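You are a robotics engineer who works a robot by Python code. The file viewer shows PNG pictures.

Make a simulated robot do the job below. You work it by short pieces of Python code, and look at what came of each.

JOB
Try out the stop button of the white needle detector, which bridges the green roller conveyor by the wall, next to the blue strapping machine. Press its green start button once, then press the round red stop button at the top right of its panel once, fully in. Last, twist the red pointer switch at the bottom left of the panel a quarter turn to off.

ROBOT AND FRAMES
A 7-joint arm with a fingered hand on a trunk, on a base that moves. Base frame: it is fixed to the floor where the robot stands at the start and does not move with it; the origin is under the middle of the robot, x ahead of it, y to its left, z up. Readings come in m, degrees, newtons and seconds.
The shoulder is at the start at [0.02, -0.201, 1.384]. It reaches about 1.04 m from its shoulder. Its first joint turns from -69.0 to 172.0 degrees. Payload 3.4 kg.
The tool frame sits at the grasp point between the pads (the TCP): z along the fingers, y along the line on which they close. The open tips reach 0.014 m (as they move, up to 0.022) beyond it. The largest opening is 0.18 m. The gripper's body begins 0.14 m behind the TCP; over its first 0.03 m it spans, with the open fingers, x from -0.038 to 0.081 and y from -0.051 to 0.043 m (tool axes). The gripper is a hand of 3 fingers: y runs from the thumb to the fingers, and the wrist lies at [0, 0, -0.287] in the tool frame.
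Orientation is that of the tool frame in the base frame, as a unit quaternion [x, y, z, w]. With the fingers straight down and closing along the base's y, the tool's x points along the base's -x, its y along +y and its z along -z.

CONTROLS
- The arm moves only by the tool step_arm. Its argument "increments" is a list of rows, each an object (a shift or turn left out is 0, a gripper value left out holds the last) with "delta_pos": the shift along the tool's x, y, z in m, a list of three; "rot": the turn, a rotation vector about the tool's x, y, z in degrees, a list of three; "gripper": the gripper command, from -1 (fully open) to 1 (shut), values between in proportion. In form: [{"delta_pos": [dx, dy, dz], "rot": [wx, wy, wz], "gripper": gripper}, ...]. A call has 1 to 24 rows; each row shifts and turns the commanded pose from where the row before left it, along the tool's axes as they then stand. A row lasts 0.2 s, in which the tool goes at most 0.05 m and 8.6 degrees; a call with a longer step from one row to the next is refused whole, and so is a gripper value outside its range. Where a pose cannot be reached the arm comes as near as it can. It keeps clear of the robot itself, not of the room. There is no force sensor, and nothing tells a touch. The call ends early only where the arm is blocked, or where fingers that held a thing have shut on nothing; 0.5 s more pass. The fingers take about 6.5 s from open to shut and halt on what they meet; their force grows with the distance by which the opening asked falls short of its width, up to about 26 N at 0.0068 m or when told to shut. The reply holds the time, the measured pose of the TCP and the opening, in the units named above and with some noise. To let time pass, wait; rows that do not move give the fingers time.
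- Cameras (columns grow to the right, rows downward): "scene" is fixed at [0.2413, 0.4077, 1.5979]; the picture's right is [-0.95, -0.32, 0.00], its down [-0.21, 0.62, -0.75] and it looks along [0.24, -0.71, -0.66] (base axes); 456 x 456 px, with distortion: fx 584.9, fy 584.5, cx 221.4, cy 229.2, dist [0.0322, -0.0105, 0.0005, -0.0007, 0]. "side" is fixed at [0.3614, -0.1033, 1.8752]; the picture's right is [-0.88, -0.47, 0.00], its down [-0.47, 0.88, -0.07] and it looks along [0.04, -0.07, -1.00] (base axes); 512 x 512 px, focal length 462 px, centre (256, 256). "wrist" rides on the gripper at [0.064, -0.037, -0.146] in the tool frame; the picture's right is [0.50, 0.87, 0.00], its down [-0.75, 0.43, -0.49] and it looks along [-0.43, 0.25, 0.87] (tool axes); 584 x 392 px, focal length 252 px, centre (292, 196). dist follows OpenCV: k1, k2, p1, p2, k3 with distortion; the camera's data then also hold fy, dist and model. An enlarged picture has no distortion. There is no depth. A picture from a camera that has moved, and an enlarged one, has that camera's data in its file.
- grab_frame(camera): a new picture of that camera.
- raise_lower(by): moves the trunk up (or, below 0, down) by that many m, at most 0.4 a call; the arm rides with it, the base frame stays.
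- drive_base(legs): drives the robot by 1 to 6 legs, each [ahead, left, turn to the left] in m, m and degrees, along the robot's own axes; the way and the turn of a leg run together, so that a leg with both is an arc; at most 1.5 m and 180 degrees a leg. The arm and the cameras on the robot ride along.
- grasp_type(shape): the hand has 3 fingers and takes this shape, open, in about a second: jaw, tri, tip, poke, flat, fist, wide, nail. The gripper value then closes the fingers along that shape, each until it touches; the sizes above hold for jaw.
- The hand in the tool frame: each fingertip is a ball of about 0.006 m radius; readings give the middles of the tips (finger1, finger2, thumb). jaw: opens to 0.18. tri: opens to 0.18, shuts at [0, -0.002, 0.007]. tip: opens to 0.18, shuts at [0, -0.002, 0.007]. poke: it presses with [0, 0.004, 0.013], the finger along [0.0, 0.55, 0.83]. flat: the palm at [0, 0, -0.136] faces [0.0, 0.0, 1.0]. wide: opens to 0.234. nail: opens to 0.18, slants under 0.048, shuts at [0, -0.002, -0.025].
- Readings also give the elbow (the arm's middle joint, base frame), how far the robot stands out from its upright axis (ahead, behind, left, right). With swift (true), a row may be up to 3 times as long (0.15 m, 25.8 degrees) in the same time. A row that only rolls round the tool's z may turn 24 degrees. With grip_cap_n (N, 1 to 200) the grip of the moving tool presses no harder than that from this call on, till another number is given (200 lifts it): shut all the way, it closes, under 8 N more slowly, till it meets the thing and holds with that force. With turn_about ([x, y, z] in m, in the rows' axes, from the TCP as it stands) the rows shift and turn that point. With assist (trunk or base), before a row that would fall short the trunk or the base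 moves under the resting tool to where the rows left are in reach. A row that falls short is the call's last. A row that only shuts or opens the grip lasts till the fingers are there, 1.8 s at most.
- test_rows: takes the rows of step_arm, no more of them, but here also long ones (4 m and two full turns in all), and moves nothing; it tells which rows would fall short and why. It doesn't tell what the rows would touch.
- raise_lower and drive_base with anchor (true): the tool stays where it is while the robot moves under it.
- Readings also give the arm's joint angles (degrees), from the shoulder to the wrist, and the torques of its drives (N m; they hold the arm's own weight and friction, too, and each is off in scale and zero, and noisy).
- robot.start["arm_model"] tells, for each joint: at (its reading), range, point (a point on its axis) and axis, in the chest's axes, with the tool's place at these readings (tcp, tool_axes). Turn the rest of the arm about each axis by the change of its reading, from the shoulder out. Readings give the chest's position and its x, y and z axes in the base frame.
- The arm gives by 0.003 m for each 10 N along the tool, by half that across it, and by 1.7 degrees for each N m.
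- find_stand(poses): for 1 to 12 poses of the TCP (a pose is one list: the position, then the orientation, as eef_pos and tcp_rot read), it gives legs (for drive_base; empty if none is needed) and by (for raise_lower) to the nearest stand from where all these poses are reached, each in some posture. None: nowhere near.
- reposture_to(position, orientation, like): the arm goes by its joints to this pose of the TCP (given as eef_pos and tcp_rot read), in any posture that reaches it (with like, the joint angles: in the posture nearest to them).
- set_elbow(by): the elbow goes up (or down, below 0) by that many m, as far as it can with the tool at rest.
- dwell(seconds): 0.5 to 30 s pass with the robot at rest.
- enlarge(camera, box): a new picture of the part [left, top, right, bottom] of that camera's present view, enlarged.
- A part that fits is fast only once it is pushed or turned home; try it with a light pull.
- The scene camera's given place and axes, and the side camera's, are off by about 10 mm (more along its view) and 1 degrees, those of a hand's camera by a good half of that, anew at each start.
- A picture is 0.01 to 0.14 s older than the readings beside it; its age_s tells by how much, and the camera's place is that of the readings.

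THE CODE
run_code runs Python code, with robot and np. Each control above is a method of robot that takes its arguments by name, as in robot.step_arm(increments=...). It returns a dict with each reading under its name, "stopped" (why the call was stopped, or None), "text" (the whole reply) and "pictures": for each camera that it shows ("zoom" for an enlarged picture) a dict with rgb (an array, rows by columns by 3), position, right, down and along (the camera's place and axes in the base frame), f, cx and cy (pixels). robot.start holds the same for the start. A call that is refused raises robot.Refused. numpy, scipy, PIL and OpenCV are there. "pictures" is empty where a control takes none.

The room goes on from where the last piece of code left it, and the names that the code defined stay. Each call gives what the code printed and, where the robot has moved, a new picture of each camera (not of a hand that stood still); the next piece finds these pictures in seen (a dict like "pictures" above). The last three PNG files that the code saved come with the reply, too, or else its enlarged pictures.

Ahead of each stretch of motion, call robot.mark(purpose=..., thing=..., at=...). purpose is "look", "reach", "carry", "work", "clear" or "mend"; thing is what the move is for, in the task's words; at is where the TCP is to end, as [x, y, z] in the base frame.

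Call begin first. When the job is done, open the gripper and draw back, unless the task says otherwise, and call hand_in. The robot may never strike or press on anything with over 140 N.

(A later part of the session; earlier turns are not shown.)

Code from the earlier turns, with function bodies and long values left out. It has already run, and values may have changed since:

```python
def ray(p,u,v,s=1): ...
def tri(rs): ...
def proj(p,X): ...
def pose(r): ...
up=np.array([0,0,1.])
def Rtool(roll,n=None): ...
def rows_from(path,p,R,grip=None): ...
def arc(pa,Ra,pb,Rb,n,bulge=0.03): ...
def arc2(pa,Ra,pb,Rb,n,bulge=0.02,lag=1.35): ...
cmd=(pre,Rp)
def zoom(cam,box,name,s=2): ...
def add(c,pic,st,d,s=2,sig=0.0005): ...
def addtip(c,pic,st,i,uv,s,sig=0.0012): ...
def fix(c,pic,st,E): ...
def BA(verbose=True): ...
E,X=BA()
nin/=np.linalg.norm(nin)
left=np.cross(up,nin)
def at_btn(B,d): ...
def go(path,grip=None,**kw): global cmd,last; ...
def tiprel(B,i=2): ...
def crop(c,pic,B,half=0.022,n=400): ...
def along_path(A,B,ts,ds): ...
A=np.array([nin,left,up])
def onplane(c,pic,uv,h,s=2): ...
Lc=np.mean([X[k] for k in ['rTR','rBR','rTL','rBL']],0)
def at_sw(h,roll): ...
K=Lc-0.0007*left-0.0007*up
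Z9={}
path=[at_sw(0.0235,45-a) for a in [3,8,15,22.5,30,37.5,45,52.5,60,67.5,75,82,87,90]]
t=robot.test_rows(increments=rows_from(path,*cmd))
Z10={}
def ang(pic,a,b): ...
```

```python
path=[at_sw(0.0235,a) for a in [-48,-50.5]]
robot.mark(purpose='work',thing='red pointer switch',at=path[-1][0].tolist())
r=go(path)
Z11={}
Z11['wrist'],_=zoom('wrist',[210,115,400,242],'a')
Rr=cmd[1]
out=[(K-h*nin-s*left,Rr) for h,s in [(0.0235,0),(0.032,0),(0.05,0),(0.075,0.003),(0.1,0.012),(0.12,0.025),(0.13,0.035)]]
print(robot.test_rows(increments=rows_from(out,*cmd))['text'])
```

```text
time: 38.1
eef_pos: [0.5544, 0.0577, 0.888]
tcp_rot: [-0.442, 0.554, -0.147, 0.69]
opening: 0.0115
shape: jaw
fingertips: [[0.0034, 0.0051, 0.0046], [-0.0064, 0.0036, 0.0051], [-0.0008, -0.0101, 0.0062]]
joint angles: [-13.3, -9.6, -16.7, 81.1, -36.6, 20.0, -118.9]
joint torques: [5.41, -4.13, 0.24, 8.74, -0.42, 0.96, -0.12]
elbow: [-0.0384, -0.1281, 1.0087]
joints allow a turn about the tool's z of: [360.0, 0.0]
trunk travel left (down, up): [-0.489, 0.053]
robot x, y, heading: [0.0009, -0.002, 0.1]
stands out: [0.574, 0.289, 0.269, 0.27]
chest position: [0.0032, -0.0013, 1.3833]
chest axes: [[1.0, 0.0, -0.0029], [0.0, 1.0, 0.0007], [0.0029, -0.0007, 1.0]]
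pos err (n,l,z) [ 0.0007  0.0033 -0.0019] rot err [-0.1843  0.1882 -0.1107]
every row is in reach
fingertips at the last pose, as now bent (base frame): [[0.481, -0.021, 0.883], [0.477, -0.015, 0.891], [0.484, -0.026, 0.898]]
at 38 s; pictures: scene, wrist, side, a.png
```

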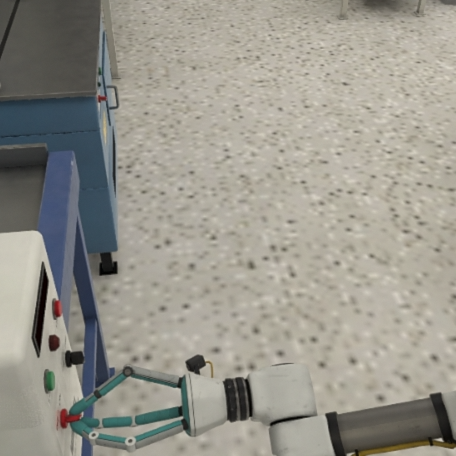

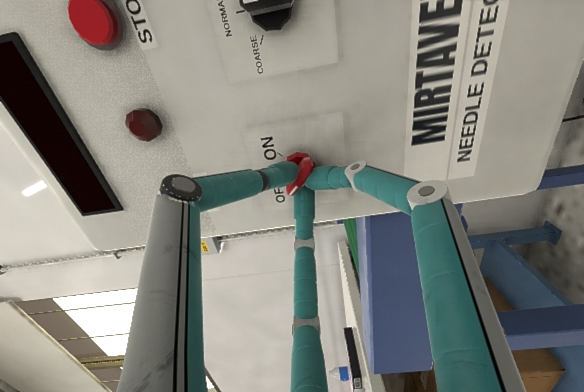

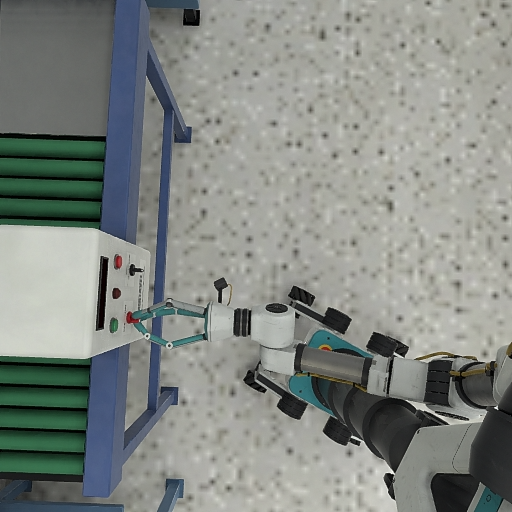

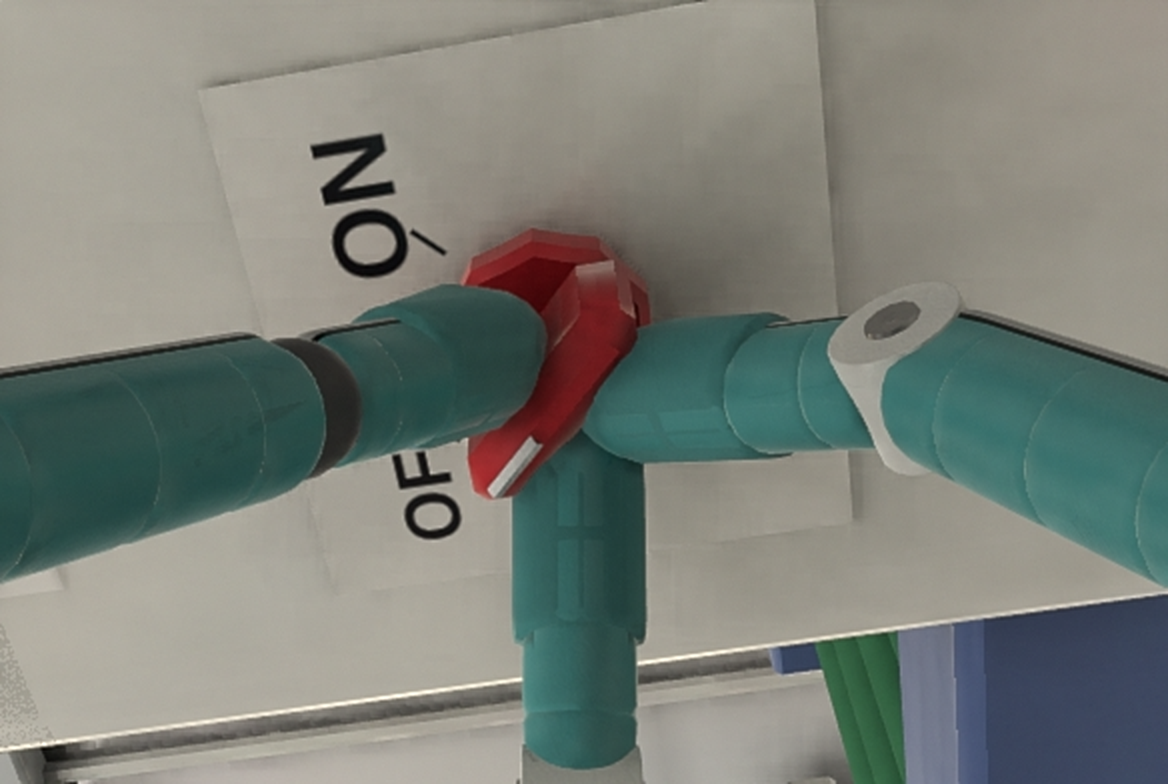

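```python
print(ang(Z11['wrist'],(536,441),(494,492)))
robot.mark(purpose='clear',thing='red pointer switch',at=out[-1][0].tolist())
r=go(out[:1],grip=0.58)
assert r['opening']>0.03
r=go(out[1:],grip=[0.58,0.58,0.5,0.3,0.2,0.2])
Z12={}
q=fix('wrist',r['pictures']['wrist'],None,E) if 'wrist' in r['pictures'] else fix('wrist',robot.grab_frame(camera='wrist')['pictures']['wrist'],None,E)
u,v=proj(q,Lc);print(u,v)
v0=int(max(0,v-80));Z12['wrist'],_=zoom('wrist',[int(u-140),v0,int(u+70),v0+141],'a')
Z12['side'],_=zoom('side',[85,245,175,335],'b')
Z12['scene'],_=zoom('scene',[15,290,110,440],'c')
```

```text
44.531289738156815
time: 39.6
eef_pos: [0.555, 0.0552, 0.8898]
tcp_rot: [-0.441, 0.553, -0.148, 0.691]
opening: 0.0392
shape: jaw
fingertips: [[0.0232, 0.0128, 0.007], [-0.0225, 0.0132, 0.0073], [0.0002, -0.0247, 0.0071]]
joint angles: [-13.3, -9.6, -16.7, 81.4, -36.7, 19.9, -118.9]
joint torques: [5.4, -5.97, -1.65, 7.62, -0.73, 0.82, -0.17]
elbow: [-0.0384, -0.1281, 1.0087]
joints allow a turn about the tool's z of: [360.0, 0.0]
trunk travel left (down, up): [-0.489, 0.053]
robot x, y, heading: [0.0009, -0.002, 0.1]
stands out: [0.579, 0.289, 0.269, 0.271]
chest position: [0.0011, -0.0018, 1.3825]
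chest axes: [[1.0, 0.0, -0.0025], [0.0, 1.0, 0.0015], [0.0025, -0.0015, 1.0]]
pos err (n,l,z) [ 0.0002  0.0008 -0.0001] rot err [ 0.0256  0.1128 -0.1603]
time: 41.8
eef_pos: [0.4754, -0.0225, 0.8901]
tcp_rot: [-0.441, 0.553, -0.149, 0.691]
opening: 0.0722
shape: jaw
fingertips: [[0.0375, 0.0213, 0.0067], [-0.0372, 0.0212, 0.0074], [0.0, -0.0419, 0.0071]]
joint angles: [-24.8, 0.3, -16.5, 93.2, -30.8, 22.3, -118.6]
joint torques: [1.56, -2.26, 0.16, 7.69, -0.61, 0.86, -0.18]
elbow: [-0.1145, -0.195, 1.023]
joints allow a turn about the tool's z of: [360.0, -70.0]
trunk travel left (down, up): [-0.489, 0.053]
robot x, y, heading: [0.0009, -0.002, 0.1]
stands out: [0.505, 0.289, 0.269, 0.267]
chest position: [0.0013, -0.0034, 1.3847]
chest axes: [[1.0, 0.0, -0.0019], [0.0, 1.0, 0.0025], [0.0019, -0.0025, 1.0]]
pos err (n,l,z) [0.0007 0.0019 0.0002] rot err [ 0.089   0.1633 -0.2395]
303.4942644291606 159.92182427013813
at 42 s; pictures: scene, wrist, side, a.png, b.png, c.png
```

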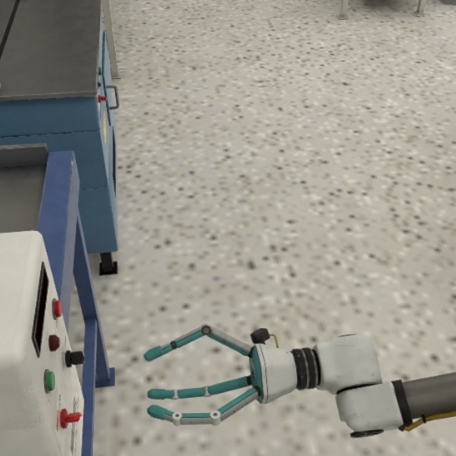

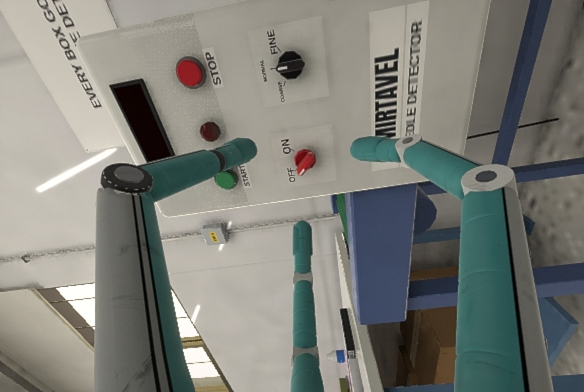

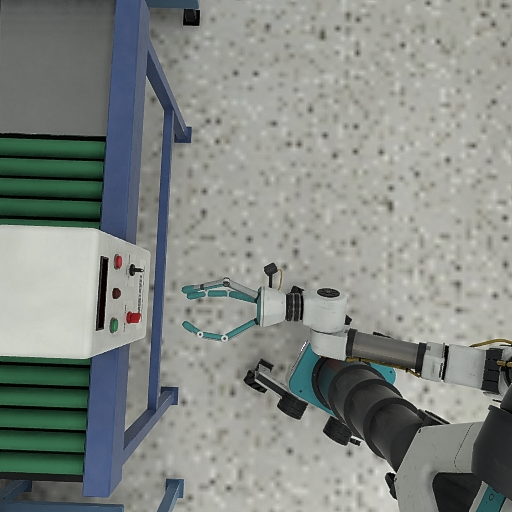

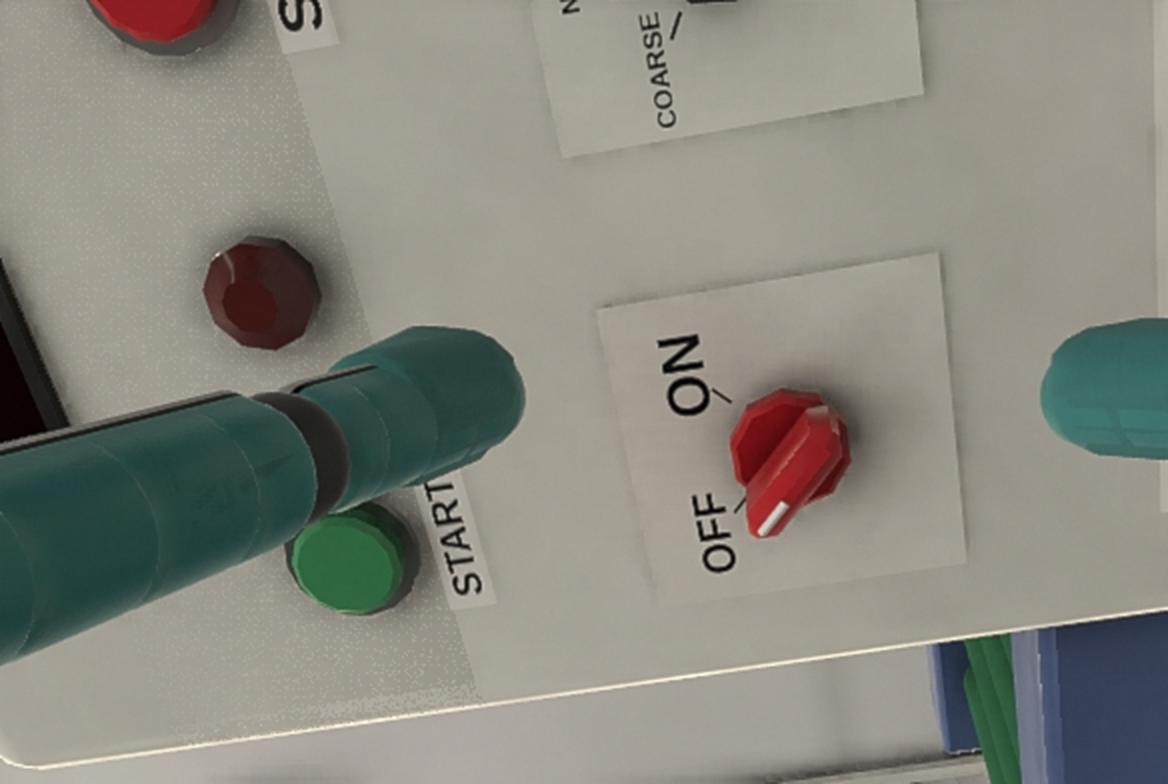

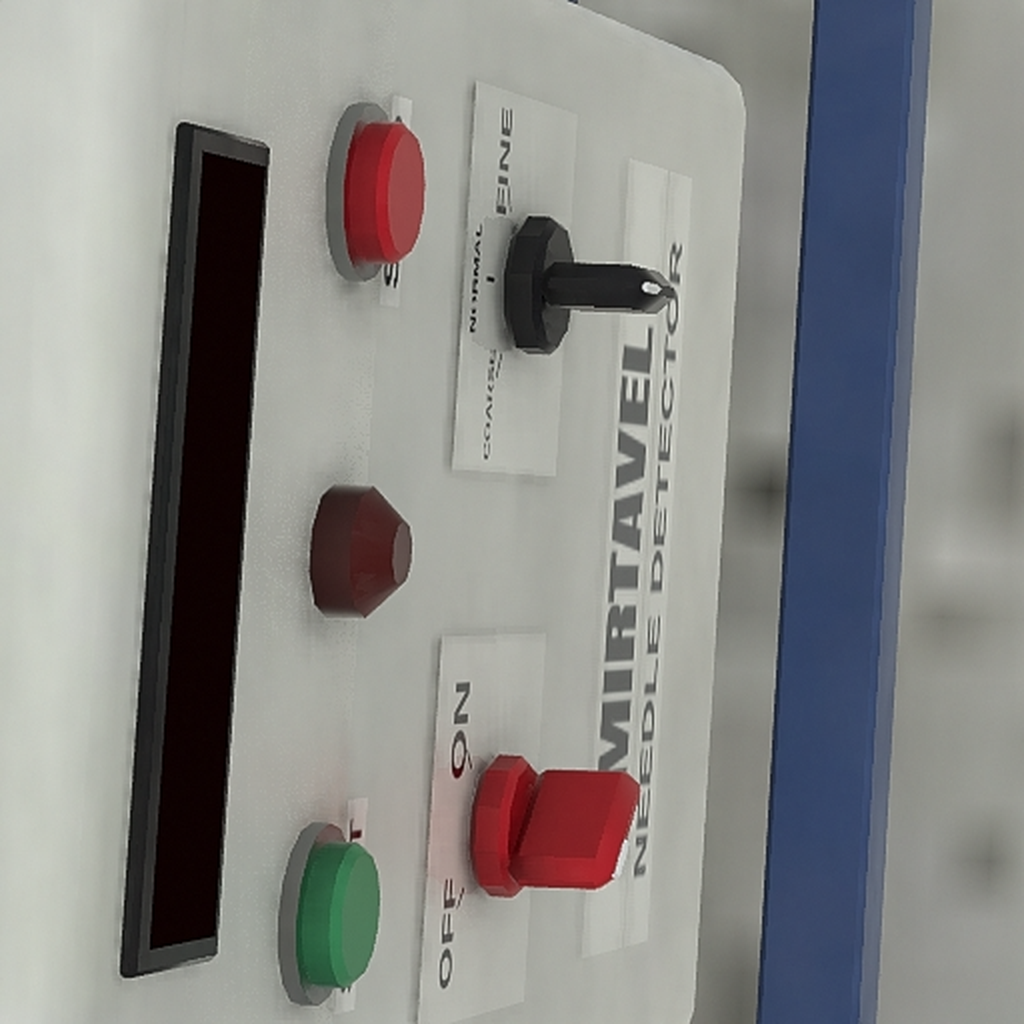

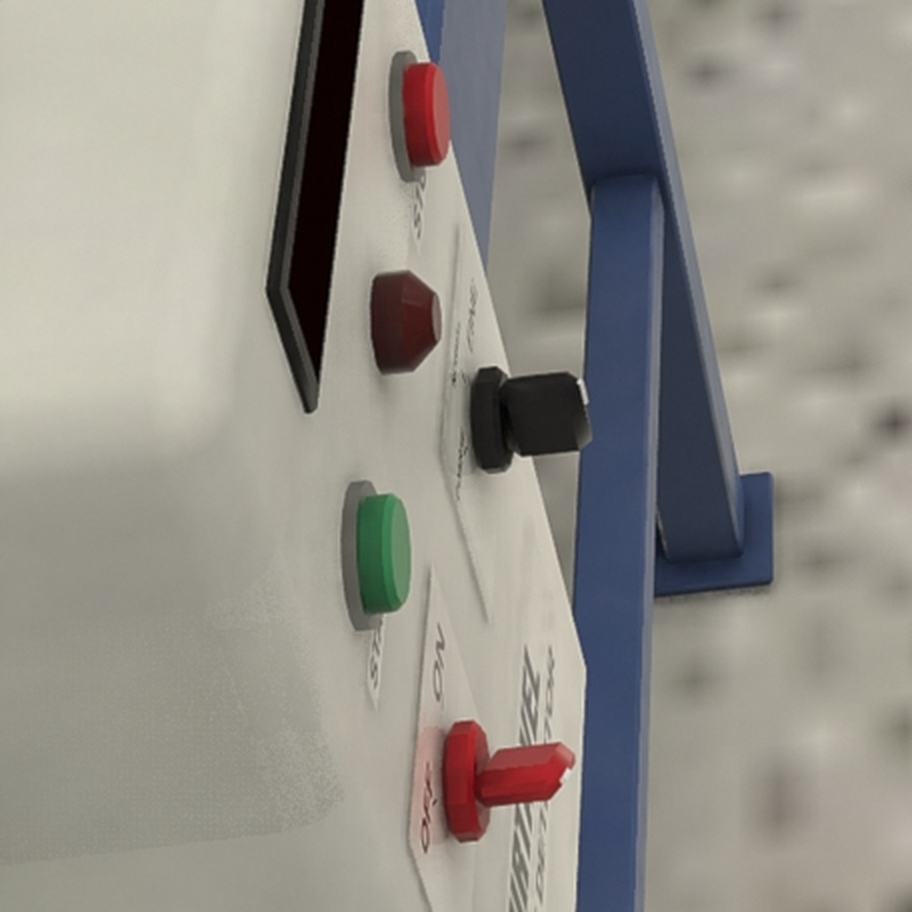

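Request:
hand_in()

```text
Handed in.
```

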